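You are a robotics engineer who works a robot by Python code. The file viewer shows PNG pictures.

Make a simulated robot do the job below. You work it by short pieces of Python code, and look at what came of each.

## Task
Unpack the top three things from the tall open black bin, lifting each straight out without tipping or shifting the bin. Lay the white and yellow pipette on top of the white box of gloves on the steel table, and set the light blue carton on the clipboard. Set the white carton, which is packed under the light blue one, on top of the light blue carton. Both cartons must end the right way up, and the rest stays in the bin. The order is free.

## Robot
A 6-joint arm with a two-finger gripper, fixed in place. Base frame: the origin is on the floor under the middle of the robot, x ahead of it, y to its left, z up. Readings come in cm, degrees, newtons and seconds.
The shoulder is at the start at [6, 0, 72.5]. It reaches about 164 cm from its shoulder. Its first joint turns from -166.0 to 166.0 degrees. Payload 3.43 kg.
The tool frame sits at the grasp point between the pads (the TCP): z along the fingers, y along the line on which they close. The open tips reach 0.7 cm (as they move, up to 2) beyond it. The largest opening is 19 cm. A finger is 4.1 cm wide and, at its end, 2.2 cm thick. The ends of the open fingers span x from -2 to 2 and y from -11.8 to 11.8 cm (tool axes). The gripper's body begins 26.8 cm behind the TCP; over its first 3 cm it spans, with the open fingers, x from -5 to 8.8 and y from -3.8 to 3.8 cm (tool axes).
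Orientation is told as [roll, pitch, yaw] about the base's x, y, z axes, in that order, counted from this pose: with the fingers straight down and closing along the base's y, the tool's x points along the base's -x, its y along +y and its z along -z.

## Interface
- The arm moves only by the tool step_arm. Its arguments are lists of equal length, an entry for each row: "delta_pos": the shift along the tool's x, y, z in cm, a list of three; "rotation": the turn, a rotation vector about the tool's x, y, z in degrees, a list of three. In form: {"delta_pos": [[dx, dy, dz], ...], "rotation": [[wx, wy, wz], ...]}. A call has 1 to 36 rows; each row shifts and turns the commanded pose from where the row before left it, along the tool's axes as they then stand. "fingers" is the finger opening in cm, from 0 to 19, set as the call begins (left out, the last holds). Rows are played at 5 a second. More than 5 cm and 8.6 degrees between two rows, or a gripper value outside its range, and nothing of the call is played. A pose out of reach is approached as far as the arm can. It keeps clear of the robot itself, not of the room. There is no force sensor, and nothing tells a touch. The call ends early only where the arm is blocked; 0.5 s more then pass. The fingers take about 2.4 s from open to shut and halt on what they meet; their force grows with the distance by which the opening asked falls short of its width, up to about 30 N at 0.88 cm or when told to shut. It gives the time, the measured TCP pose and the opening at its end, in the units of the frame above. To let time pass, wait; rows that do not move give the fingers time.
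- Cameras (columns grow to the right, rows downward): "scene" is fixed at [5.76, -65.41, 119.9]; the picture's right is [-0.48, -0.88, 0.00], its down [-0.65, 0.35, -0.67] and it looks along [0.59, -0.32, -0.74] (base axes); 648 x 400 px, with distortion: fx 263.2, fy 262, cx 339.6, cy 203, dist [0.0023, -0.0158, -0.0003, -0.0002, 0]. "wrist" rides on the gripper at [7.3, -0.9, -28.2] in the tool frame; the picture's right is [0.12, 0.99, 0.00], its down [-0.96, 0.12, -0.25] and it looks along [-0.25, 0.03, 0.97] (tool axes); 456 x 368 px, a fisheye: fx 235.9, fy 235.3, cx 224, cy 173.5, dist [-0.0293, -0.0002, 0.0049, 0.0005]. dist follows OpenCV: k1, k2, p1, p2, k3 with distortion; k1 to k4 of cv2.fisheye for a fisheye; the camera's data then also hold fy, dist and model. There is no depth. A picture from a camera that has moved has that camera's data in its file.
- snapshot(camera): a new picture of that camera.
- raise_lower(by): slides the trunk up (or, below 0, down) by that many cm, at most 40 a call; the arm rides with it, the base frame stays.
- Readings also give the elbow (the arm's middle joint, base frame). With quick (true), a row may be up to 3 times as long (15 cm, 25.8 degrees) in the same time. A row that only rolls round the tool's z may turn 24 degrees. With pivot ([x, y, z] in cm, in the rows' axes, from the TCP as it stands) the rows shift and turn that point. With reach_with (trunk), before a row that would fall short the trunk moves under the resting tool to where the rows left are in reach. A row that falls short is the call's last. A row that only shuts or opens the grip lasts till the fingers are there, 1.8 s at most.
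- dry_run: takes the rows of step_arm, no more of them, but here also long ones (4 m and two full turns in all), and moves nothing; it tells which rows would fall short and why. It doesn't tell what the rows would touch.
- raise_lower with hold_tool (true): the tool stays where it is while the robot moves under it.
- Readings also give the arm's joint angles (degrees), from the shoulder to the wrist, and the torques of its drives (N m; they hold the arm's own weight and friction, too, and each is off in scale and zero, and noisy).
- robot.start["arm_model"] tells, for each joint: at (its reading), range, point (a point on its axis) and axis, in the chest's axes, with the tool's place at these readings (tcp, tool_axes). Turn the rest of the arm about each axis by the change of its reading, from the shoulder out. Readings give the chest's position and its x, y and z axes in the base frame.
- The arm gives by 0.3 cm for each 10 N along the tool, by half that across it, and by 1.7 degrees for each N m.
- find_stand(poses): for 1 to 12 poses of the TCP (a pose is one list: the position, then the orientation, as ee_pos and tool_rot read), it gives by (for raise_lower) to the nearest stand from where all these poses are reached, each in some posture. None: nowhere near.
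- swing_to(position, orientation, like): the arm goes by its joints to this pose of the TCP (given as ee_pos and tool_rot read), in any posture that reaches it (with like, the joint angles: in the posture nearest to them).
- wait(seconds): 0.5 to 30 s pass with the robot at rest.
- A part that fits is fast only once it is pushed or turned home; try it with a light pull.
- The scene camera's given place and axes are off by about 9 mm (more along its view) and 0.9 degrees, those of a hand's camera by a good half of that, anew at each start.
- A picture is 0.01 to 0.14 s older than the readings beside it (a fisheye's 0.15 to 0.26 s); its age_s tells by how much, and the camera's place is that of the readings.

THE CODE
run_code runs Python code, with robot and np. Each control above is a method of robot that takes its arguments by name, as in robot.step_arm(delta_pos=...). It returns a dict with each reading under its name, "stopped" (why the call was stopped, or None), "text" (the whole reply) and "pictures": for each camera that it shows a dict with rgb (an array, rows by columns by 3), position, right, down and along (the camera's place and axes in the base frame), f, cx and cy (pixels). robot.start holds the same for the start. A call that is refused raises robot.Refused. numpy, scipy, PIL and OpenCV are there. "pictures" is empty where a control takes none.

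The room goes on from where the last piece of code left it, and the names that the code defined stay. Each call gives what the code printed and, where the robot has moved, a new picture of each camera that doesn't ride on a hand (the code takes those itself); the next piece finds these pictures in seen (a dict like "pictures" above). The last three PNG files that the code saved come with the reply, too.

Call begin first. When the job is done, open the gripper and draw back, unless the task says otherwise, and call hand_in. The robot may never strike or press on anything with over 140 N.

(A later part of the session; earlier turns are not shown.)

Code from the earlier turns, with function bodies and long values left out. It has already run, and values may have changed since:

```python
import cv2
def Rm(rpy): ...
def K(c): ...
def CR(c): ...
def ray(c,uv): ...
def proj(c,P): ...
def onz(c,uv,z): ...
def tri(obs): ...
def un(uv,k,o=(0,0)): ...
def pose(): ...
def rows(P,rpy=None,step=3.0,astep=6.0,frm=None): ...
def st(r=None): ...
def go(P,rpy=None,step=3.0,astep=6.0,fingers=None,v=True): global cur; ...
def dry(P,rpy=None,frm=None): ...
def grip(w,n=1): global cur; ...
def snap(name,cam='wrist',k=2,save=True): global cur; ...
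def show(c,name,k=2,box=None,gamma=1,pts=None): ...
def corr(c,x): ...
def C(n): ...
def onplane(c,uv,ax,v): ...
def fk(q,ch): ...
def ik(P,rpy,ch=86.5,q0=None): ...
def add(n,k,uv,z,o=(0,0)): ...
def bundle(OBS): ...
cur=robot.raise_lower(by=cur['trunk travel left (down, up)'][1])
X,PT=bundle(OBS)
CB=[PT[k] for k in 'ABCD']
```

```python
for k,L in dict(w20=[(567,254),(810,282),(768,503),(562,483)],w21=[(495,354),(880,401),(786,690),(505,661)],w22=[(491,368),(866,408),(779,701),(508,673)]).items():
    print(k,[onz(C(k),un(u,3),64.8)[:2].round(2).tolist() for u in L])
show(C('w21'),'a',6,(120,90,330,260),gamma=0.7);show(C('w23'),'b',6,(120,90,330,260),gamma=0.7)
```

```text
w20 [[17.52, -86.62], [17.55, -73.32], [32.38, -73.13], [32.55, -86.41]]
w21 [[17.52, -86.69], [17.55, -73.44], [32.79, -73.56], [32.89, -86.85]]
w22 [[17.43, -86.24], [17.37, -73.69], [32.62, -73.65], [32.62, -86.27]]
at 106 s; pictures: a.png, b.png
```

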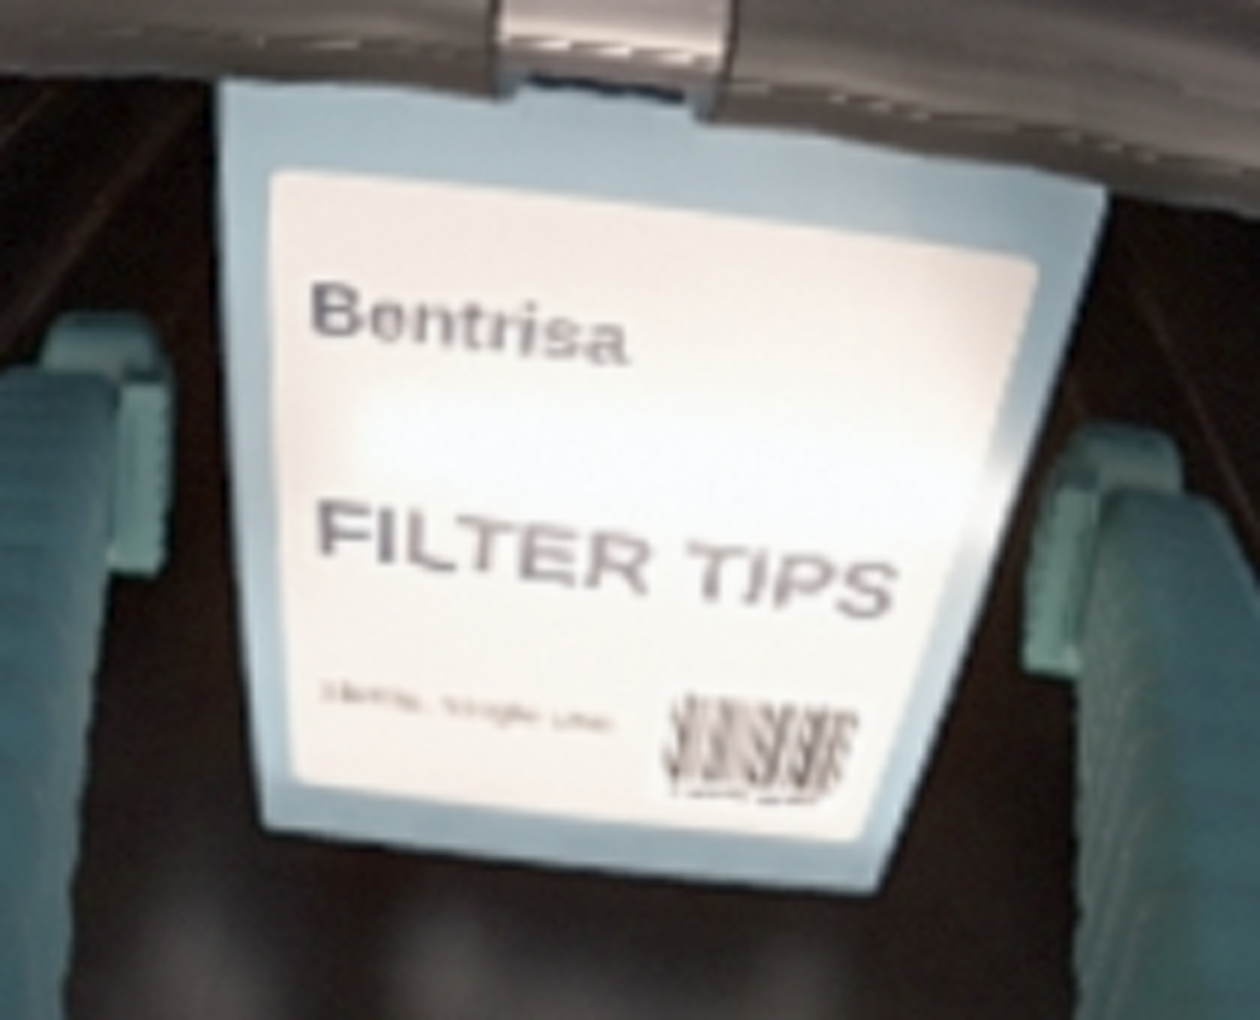

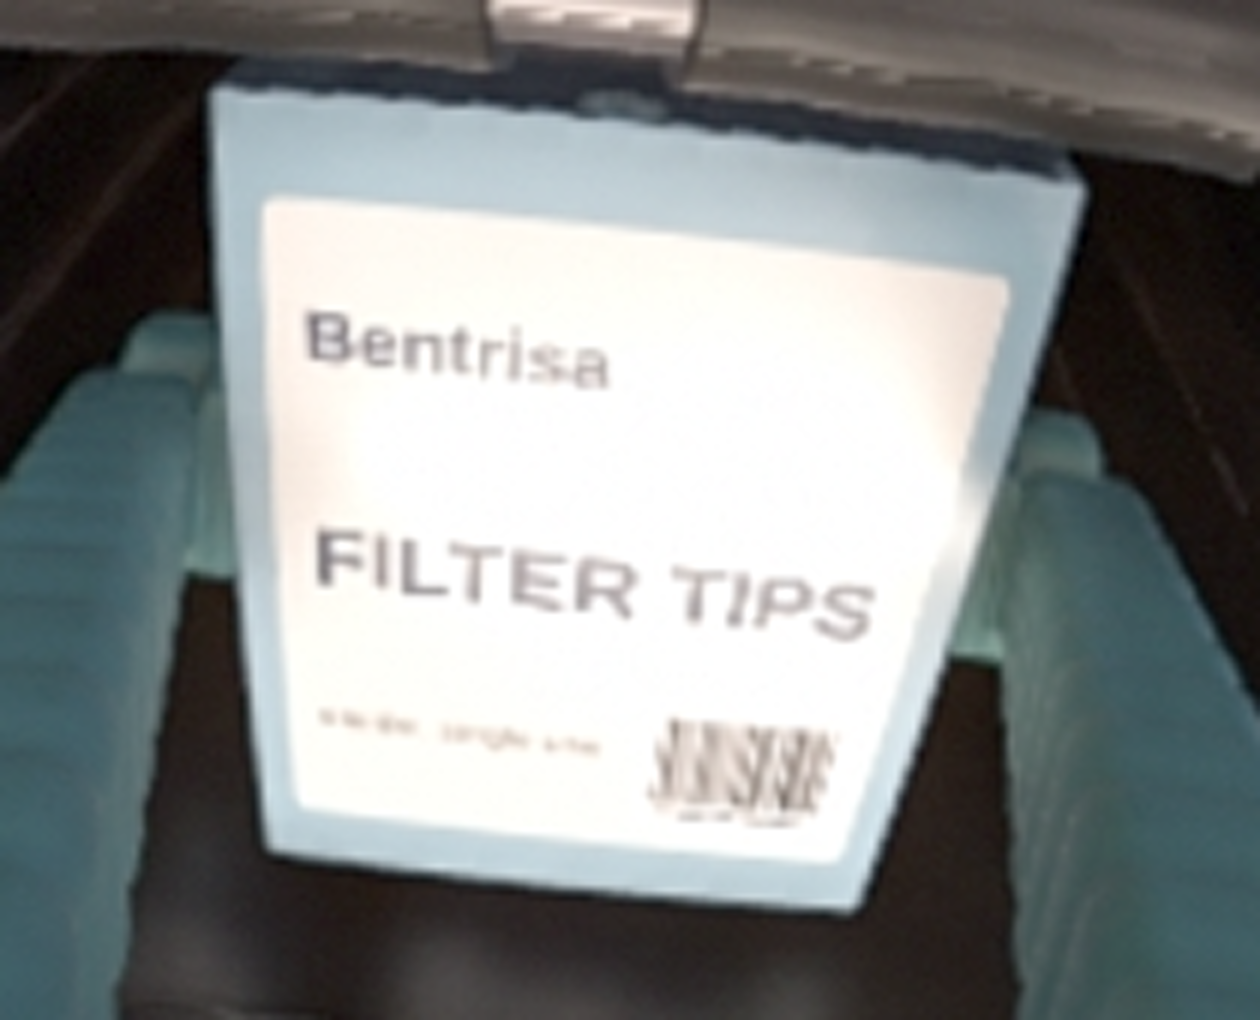

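```python
go([25.1,-79.95,61.45],[0,-22,0],step=0.5)
grip(15.5,5)
c=snap('w24',save=False); show(C('w24'),'a',6,(120,90,330,260),gamma=0.7)
GB=pose()
go([25.1,-79.98,64.5],[0,-22,0],step=0.5)
c=snap('w25',save=False); show(C('w25'),'b',6,(120,90,330,260),gamma=0.7)
```

```text
t 107.6 pos [24.95, -79.91, 61.59] rot [-0.4, -22.0, 0.5] w 15.55 q [87.6, 37.6, 0.0, 107.9, 36.4, 39.2, -117.5] tq [1.43, -72.39, 1.29, -18.12, 0.92, 0.7, 0.0] elb [8.1, -46.8, 139.56] stop None
t 108.8 pos [24.97, -79.89, 61.57] rot [-0.1, -22.0, 0.4] w 15.78 q [87.5, 37.7, 0.0, 107.7, 36.0, 39.5, -117.0] tq [2.24, -67.26, 2.55, -16.13, 0.64, 0.29, 0.04] elb [8.21, -47.03, 139.52] stop None
t 111.0 pos [25.36, -80.26, 64.49] rot [0.0, -21.9, -0.1] w 15.75 q [87.3, 35.9, 0.0, 106.9, 34.4, 41.3, -114.1] tq [2.52, -68.9, -0.19, -17.89, 1.06, 0.58, -0.1] elb [7.98, -45.4, 141.28] stop None
at 111 s; pictures: scene, a.png, b.png
```

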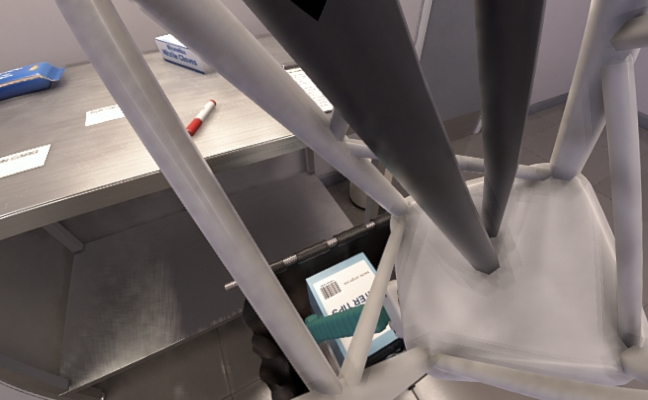

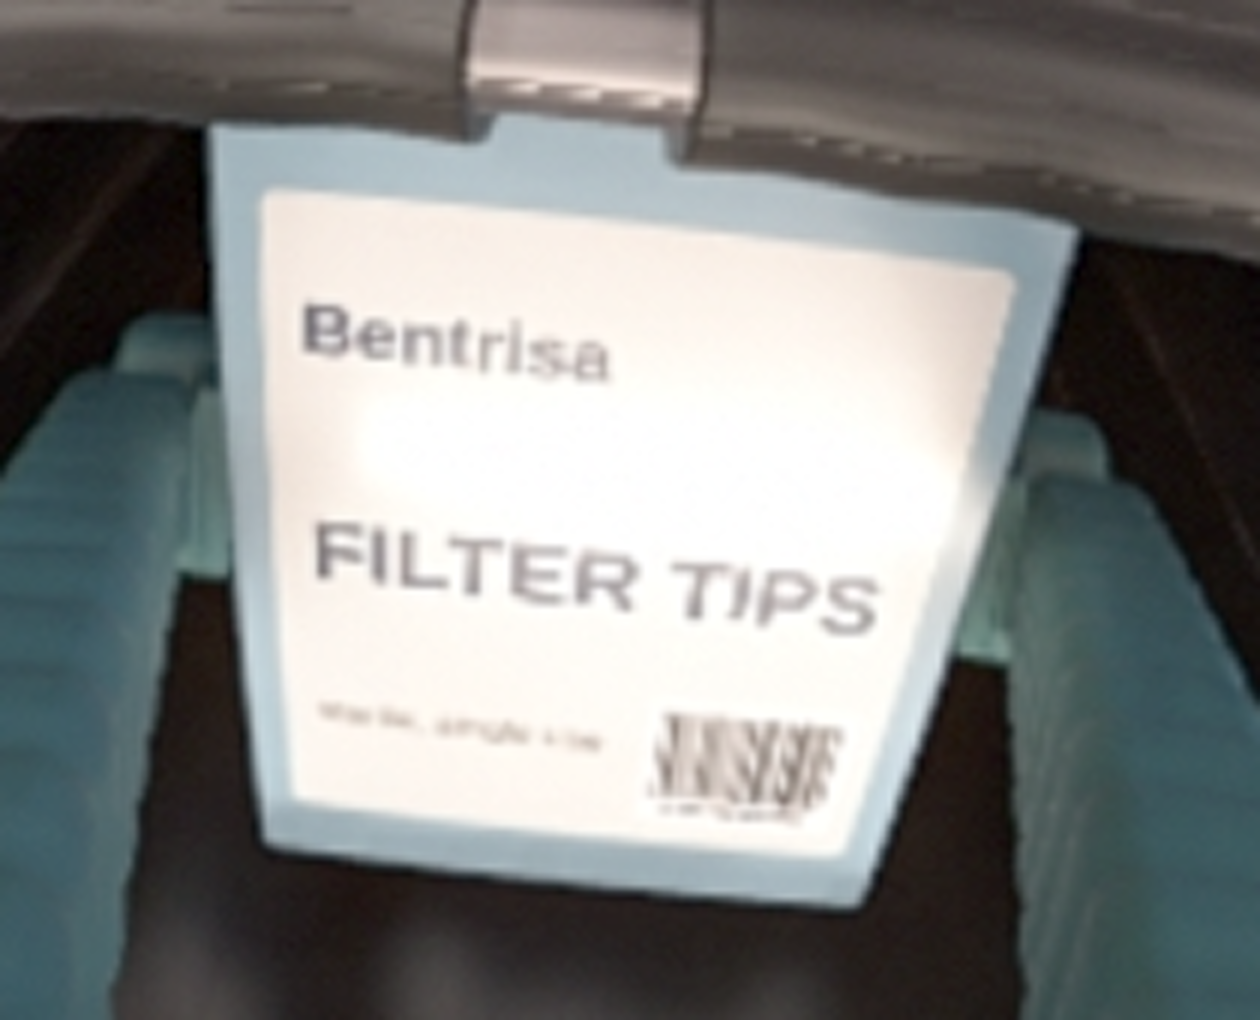

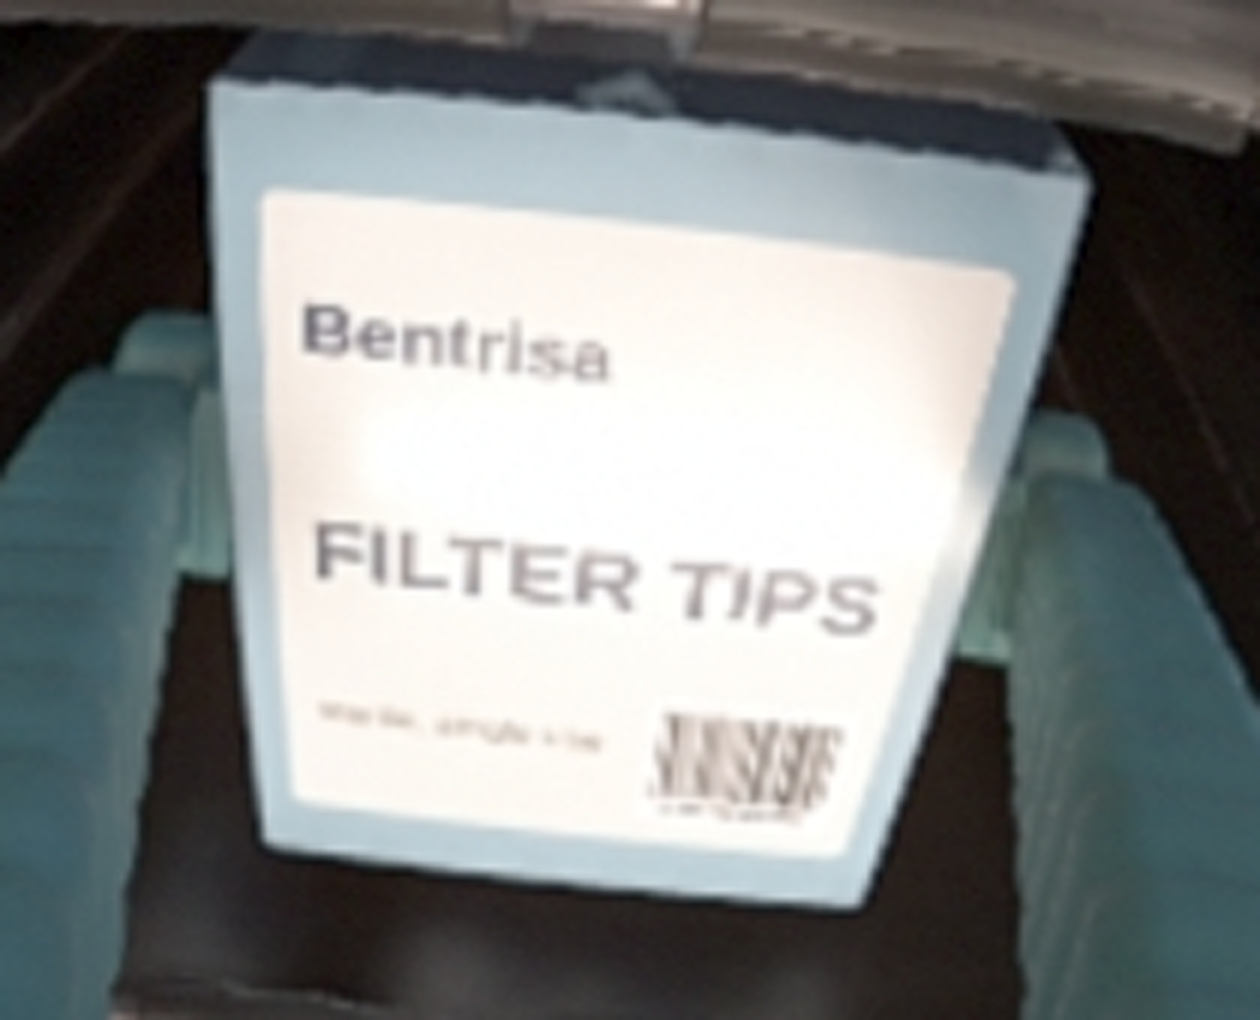

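```python
grip(15.1,2)
go([25.05,-80,72],[0,-22,0],step=1)
go([25.05,-80,86],[0,-22,0],step=1.2)
go([25.05,-80,105],[0,-22,0],step=2)
c=snap('w26',save=False); show(C('w26'),'a',3,gamma=0.7)
go([36,-88,105],[0,-22,-92],step=2,astep=4)
c=snap('s8','scene',save=False); show(C('s8'),'s8',2)
c=snap('w27',save=False); show(C('w27'),'b',3,gamma=0.7)
```

```text
t 112.6 pos [25.33, -80.29, 64.53] rot [0.0, -22.0, -0.2] w 15.59 q [87.4, 35.9, 0.0, 106.8, 34.3, 41.5, -114.1] tq [1.17, -70.03, 0.69, -18.35, 1.37, 1.08, -0.16] elb [8.15, -45.05, 140.86] stop None
t 114.8 pos [24.88, -79.79, 71.91] rot [0.0, -21.9, 0.3] w 15.59 q [87.6, 31.5, 0.0, 105.0, 30.7, 47.0, -109.7] tq [0.26, -66.06, -0.98, -21.37, 1.37, 0.8, -0.22] elb [7.3, -40.99, 144.2] stop None
t 117.7 pos [25.02, -80.01, 85.9] rot [0.2, -21.8, -0.3] w 15.59 q [87.4, 25.2, 0.0, 97.8, 25.8, 58.6, -101.0] tq [1.84, -62.36, 0.87, -24.38, 1.56, 0.65, -0.06] elb [7.75, -34.52, 148.47] stop None
t 120.2 pos [25.13, -79.79, 105.22] rot [-0.2, -22.2, 0.2] w 15.59 q [87.5, 20.1, 0.0, 83.7, 22.9, 76.2, -93.3] tq [2.0, -56.6, -0.63, -26.26, 1.47, 0.2, -0.13] elb [7.37, -28.72, 151.31] stop None
t 126.1 pos [36.01, -88.12, 104.95] rot [0.2, -22.2, -92.0] w 15.59 q [67.3, 19.1, 0.0, 85.4, -10.8, 55.6, 29.3] tq [1.27, -55.58, -0.64, -27.65, -0.28, -1.07, -0.2] elb [16.72, -25.43, 151.78] stop None
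at 127 s; pictures: scene, a.png, s8.png, b.png
```

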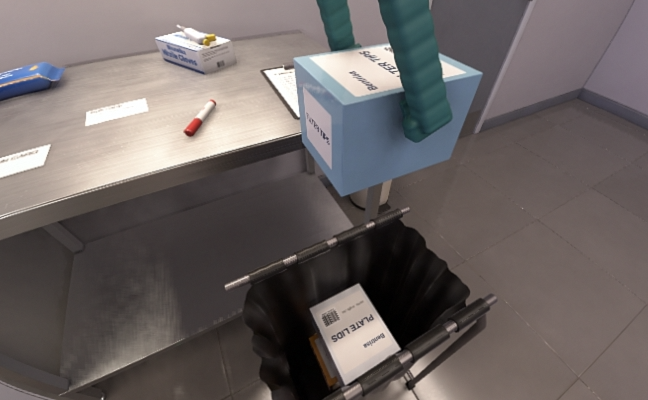

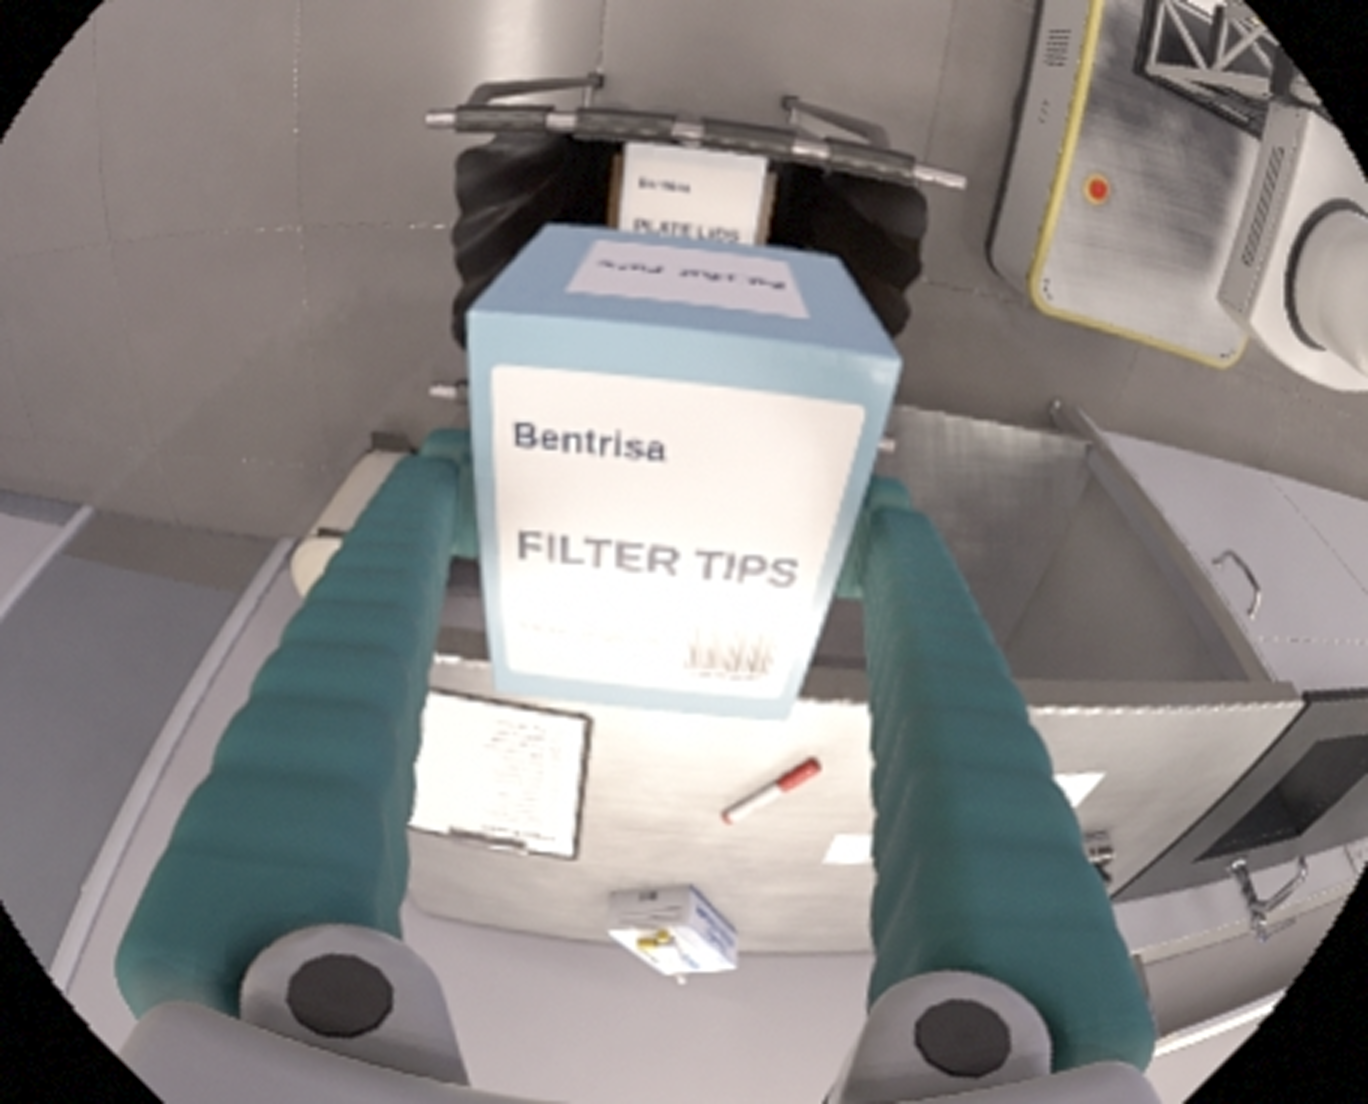

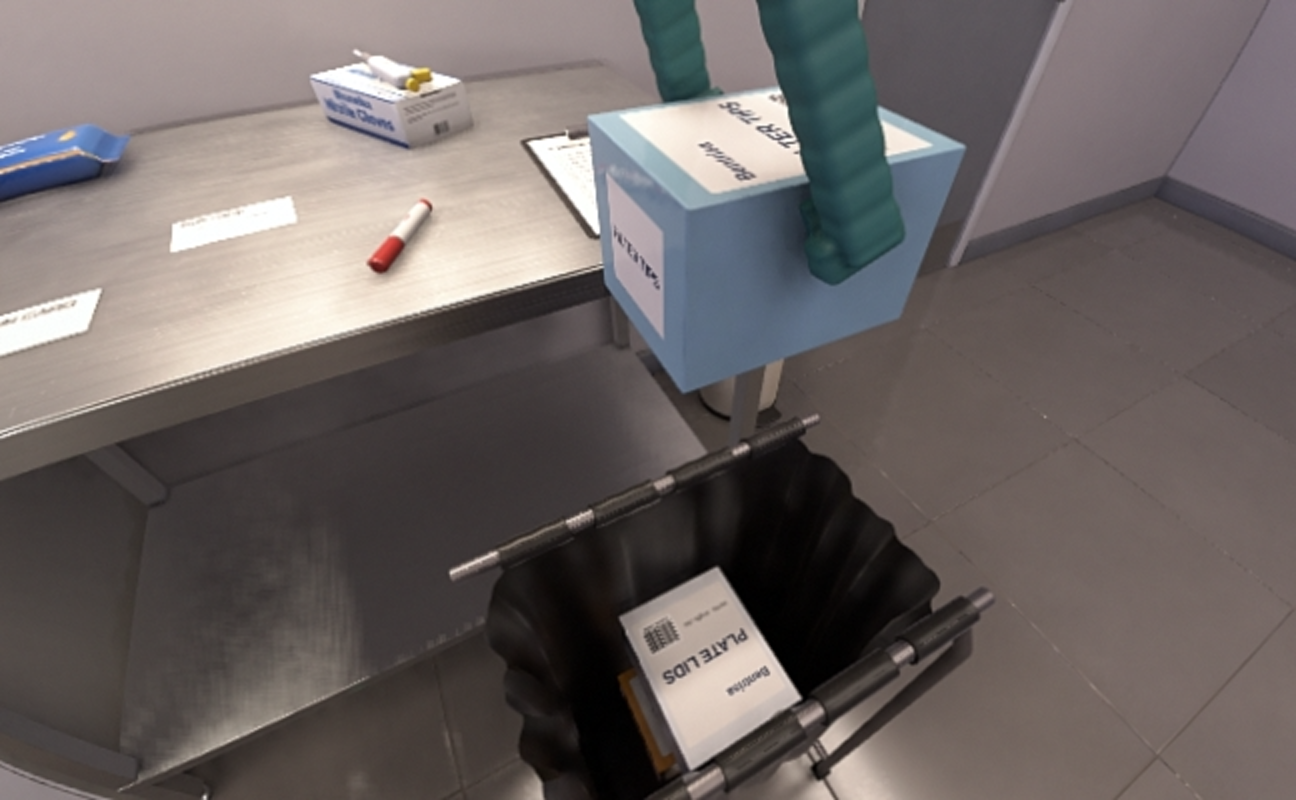

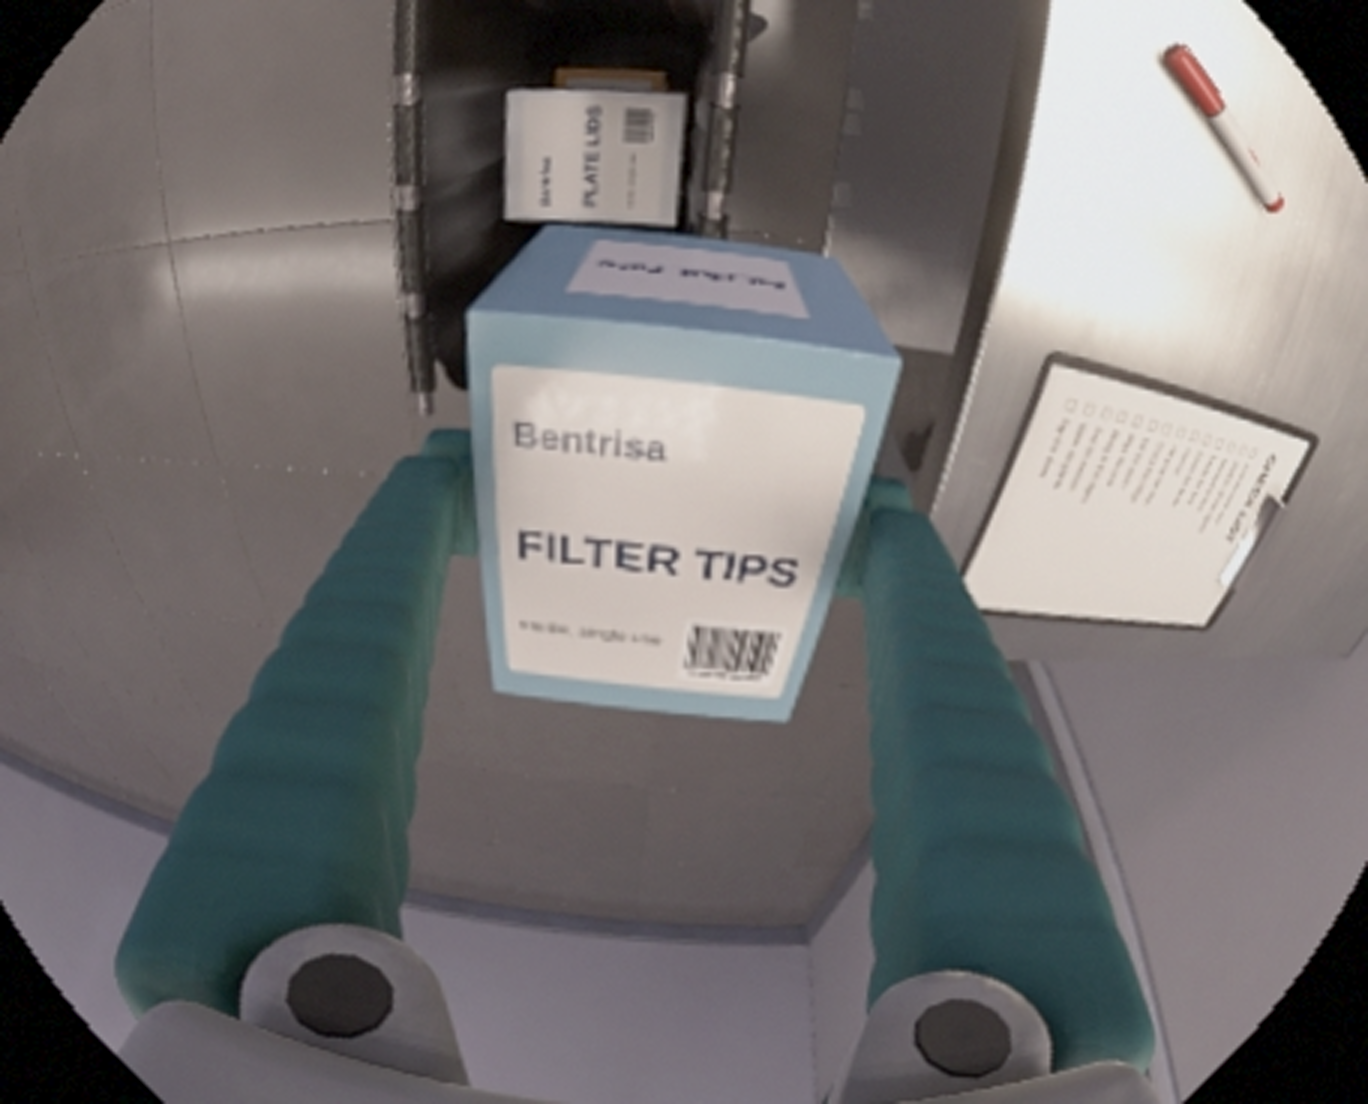

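```python
p0,Ra=pose()
for n,a,b in [('tl',(467,311),(688,208)),('tr',(901,359),(587,118)),('bl',(546,224),(683,393)),('br',(836,256),(606,285)),('fl',(494,690),(966,146))]:
    P,e=tri([(C('w27'),un(a,3)),(C('s8'),un(b,2))]);print(n,P,(P-p0).round(2),e)
# white carton top
for n,a,b in [('B',(506,90),(690,770)),('C',(686,94),(620,617)),('D',(676,225),(718,567))]:
    print(n,tri([(C('w27'),un(a,3)),(C('s8'),un(b,2))]))
print('clip',[onz(C('w16'),un(u,4,(100,60)),90.5).round(1) for u in [(108,30),(316,42)]])
go([71.5,-95,104.5],[0,-22,-92],step=2)
CL=[PT[k] for k in ['cNL','cNR','cFL','cFR']]
c=snap('w28',save=False); show(C('w28'),'a',3,pts=CL)
c=snap('s9','scene',save=False); show(C('s9'),'s9',6,(230,0,430,140),pts=CL)
```

```text
tl [ 29.01 -78.44 108.03] [-7.01  9.67  3.09] [[-0.2, 0.6], [-0.6, 0.3]]
tr [ 43.4  -78.87 107.9 ] [7.38 9.24 2.96] [[-0.1, 0.2], [-0.2, 0.1]]
bl [ 29.04 -78.33  95.2 ] [-6.98  9.78 -9.74] [[-0.1, 0.3], [-0.3, 0.1]]
br [ 43.37 -78.8   95.02] [ 7.35  9.31 -9.92] [[-0.2, 0.5], [-0.5, 0.2]]
fl [ 28.43 -97.31 107.97] [-7.59 -9.2   3.03] [[0.0, -0.1], [0.1, -0.1]]
B (array([ 15.55, -72.41,  52.55]), [[0.0, -0.1], [0.2, -0.1]])
C (array([ 34.52, -72.51,  51.57]), [[-0.0, 0.2], [-0.2, 0.1]])
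D (array([ 34.61, -87.55,  51.15]), [[0.0, -0.2], [0.2, -0.1]])
clip [array([  86.7, -100.9,   90.5]), array([ 87.1, -91. ,  90.5])]
t 130.9 pos [71.46, -94.99, 104.43] rot [0.0, -22.0, -92.1] w 15.59 q [50.2, 44.1, 0.0, 41.1, -14.8, 78.4, 42.7] tq [1.21, -86.91, -0.56, -26.73, -0.4, -0.96, -0.08] elb [39.78, -40.26, 133.94] stop None
at 131 s; pictures: scene, a.png, s9.png
```

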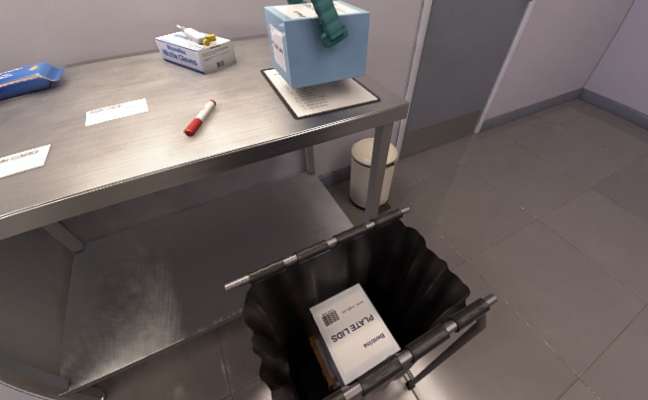

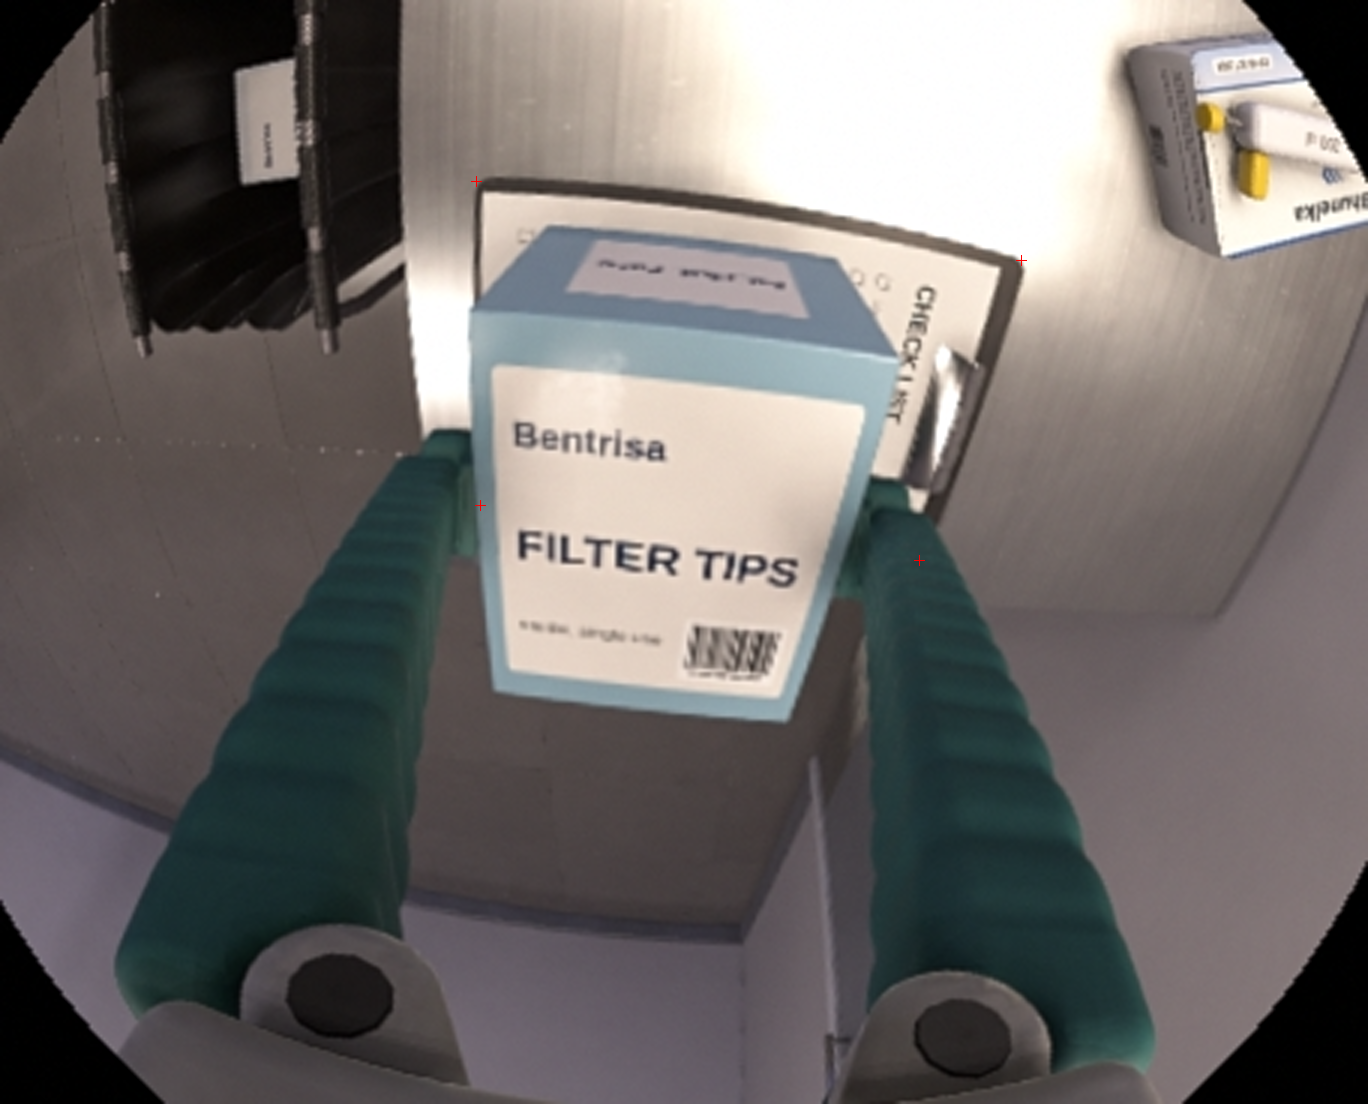

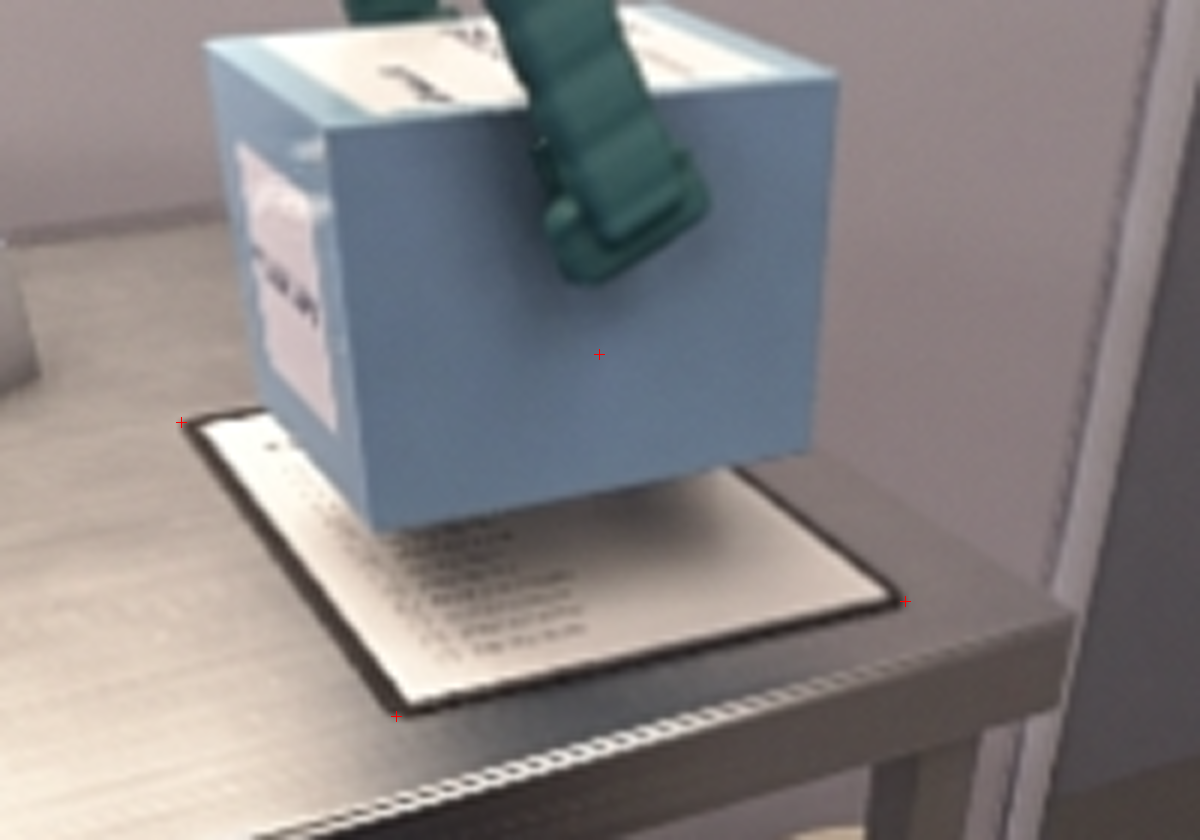

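```python
def tq(n=6):
    global cur
    a=[];p=[]
    for i in range(n):
        cur=robot.wait(seconds=0.5);a.append(cur['joint torques']);p.append(cur['ee_pos'])
    return np.mean(a,0).round(2),np.mean(p,0).round(2)
def dz(d):
    global cur
    Ra=pose()[1];cur=robot.step_arm(delta_pos=[(Ra.T@[0,0,d]).tolist()],rotation=[[0,0,0]])
def shift(a,b,box):
    A=cv2.cvtColor(a['rgb'],cv2.COLOR_RGB2GRAY)[box[1]:box[3],box[0]:box[2]].astype(np.float32)
    B=cv2.cvtColor(b['rgb'],cv2.COLOR_RGB2GRAY)[box[1]:box[3],box[0]:box[2]].astype(np.float32)
    W=np.eye(2,3,dtype=np.float32)
    try: _,W=cv2.findTransformECC(A,B,W,cv2.MOTION_TRANSLATION,(3,100,1e-5),None,3)
    except Exception as e: return None
    return W[:,2].round(2)
go([72,-95.3,100.9],[0,-22,-92.2],step=0.7)
ref=snap('r','scene',save=False);print(tq(3))
for i in range(4):
    dz(-0.25);t=tq(3);c=snap('t','scene',save=False);print(t,shift(ref,c,(285,80,372,102)),shift(ref,c,(262,15,300,40)))
show(c,'s9',6,(230,0,430,140))
c=snap('w29',save=False); show(C('w29'),'a',3,pts=CL)
```

```text
t 133.1 pos [72.13, -95.66, 100.91] rot [-0.1, -22.0, -92.1] w 15.59 q [50.1, 44.6, 0.0, 44.1, -15.1, 75.1, 43.7] tq [1.24, -86.57, 0.33, -27.23, -0.62, -0.97, -0.09] elb [39.9, -40.77, 133.52] stop None
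(array([  1.01, -88.93,   0.76, -27.54,  -0.59,  -0.9 ,  -0.19]), array([ 72.11, -95.69, 100.89]))
(array([ 1.330e+00, -8.822e+01,  7.100e-01, -2.760e+01, -6.600e-01,
       -8.100e-01, -3.000e-02]), array([ 72.15, -95.55, 100.65])) [-0.08  0.08] [0.09 1.27]
(array([ 7.400e-01, -8.845e+01,  7.900e-01, -2.671e+01, -6.600e-01,
       -8.700e-01, -2.000e-02]), array([ 72.15, -95.48, 100.49])) [-0.04  0.13] [0.17 2.15]
(array([ 1.990e+00, -8.836e+01,  4.000e-01, -2.759e+01, -5.700e-01,
       -9.600e-01, -7.000e-02]), array([ 72.25, -95.59, 100.11])) [-0.28 -0.08] [0.56 3.21]
(array([ 1.440e+00, -8.304e+01,  1.030e+00, -2.173e+01, -3.200e-01,
       -1.550e+00, -4.000e-02]), array([ 71.99, -95.54, 100.08])) [-0.3   0.03] [0.08 3.6 ]
at 144 s; pictures: scene, s9.png, a.png
```

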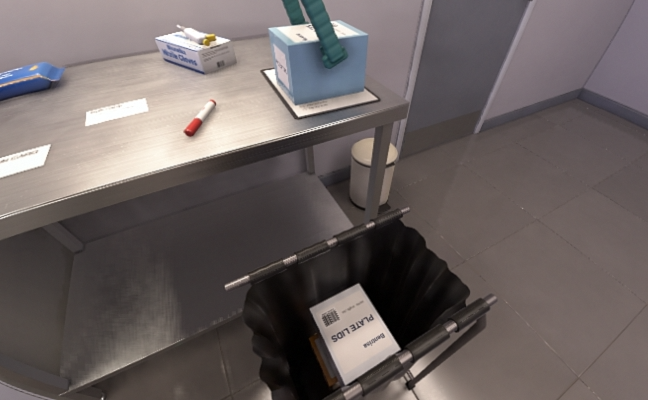

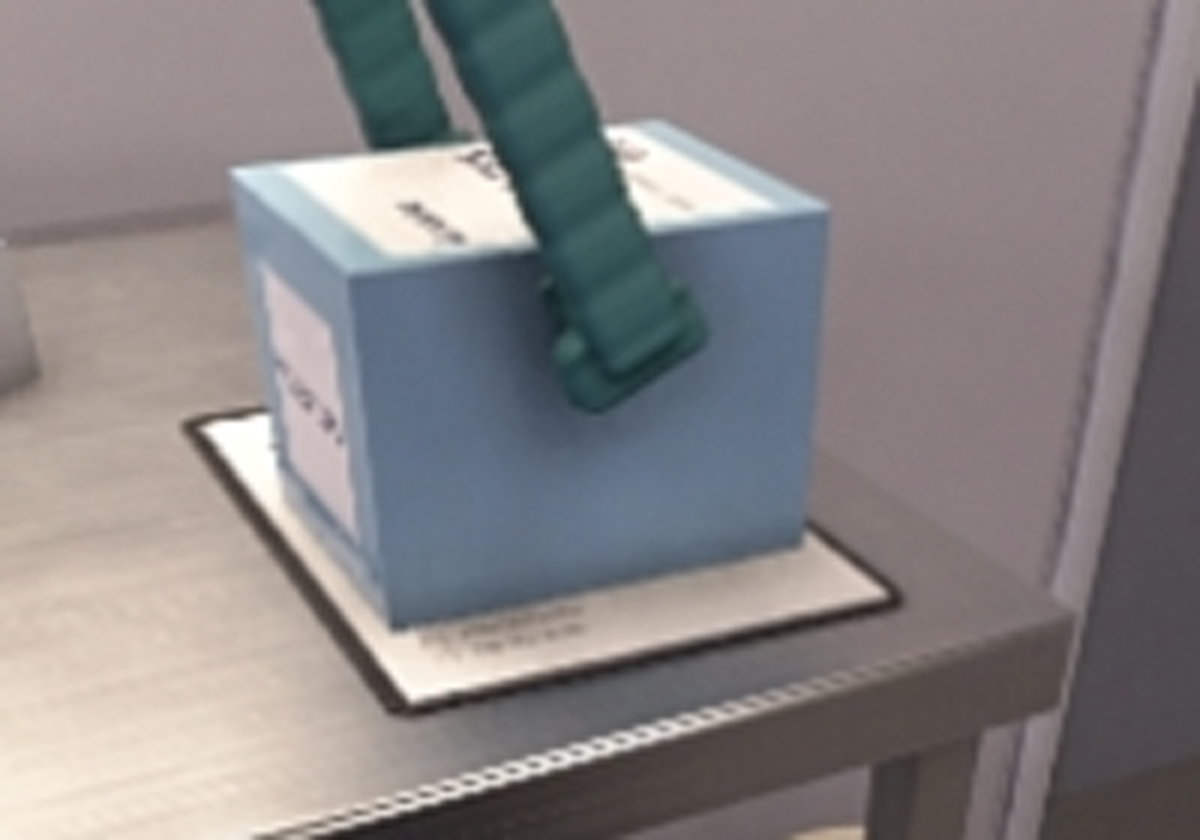

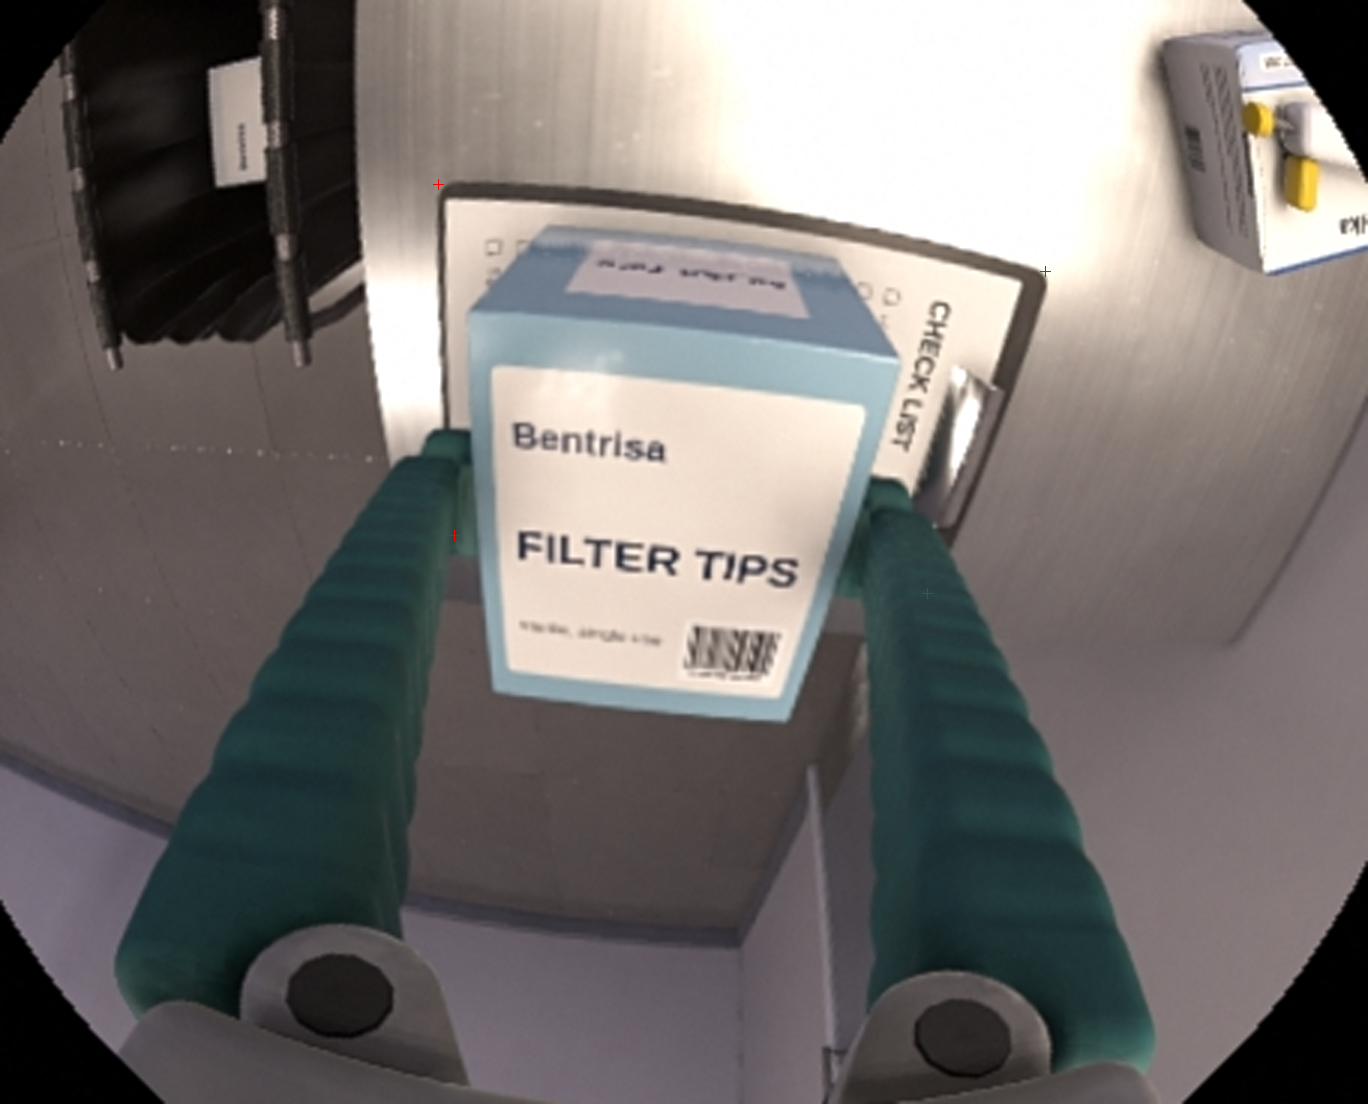

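```python
grip(19,3)
p0,Ra=pose()
go(p0-Ra[:,2]*11,step=1.2)
c=snap('w30',save=False); show(C('w30'),'a',3)
go([45,-75,114],[0,-15,-50],step=3)
go([27,-80,100],[0,0,0],step=3)
c=snap('w31',save=False); show(C('w31'),'b',3,gamma=0.6)
c=snap('s10','scene',save=False); show(C('s10'),'s9',6,(230,0,430,140))
```

```text
t 145.6 pos [72.04, -95.44, 99.89] rot [0.0, -22.0, -92.1] w 18.95 q [50.2, 44.3, 0.0, 45.8, -15.1, 73.7, 44.1] tq [3.01, -82.3, 0.56, -23.78, -0.1, -0.19, -0.03] elb [39.9, -40.61, 133.85] stop None
t 148.0 pos [72.19, -91.09, 109.98] rot [0.0, -22.0, -92.1] w 18.95 q [48.5, 42.1, 0.0, 38.7, -15.1, 83.0, 43.3] tq [0.97, -80.66, 0.14, -23.8, -0.05, -0.45, -0.28] elb [39.69, -38.19, 135.66] stop None
t 151.1 pos [45.01, -75.02, 114.03] rot [0.3, -15.3, -50.1] w 18.95 q [64.5, 14.7, 0.0, 80.1, 4.3, 70.6, -15.4] tq [0.81, -47.64, -0.09, -24.24, 0.47, -0.69, -0.15] elb [15.88, -20.11, 153.75] stop None
t 153.4 pos [26.79, -80.02, 100.13] rot [0.2, 0.3, 0.1] w 18.95 q [75.4, 22.8, 0.0, 81.5, -0.1, 75.8, -75.5] tq [0.23, -56.89, 1.77, -23.47, 0.27, 0.18, -0.16] elb [13.99, -30.92, 149.76] stop None
at 154 s; pictures: scene, a.png, b.png, s9.png
```

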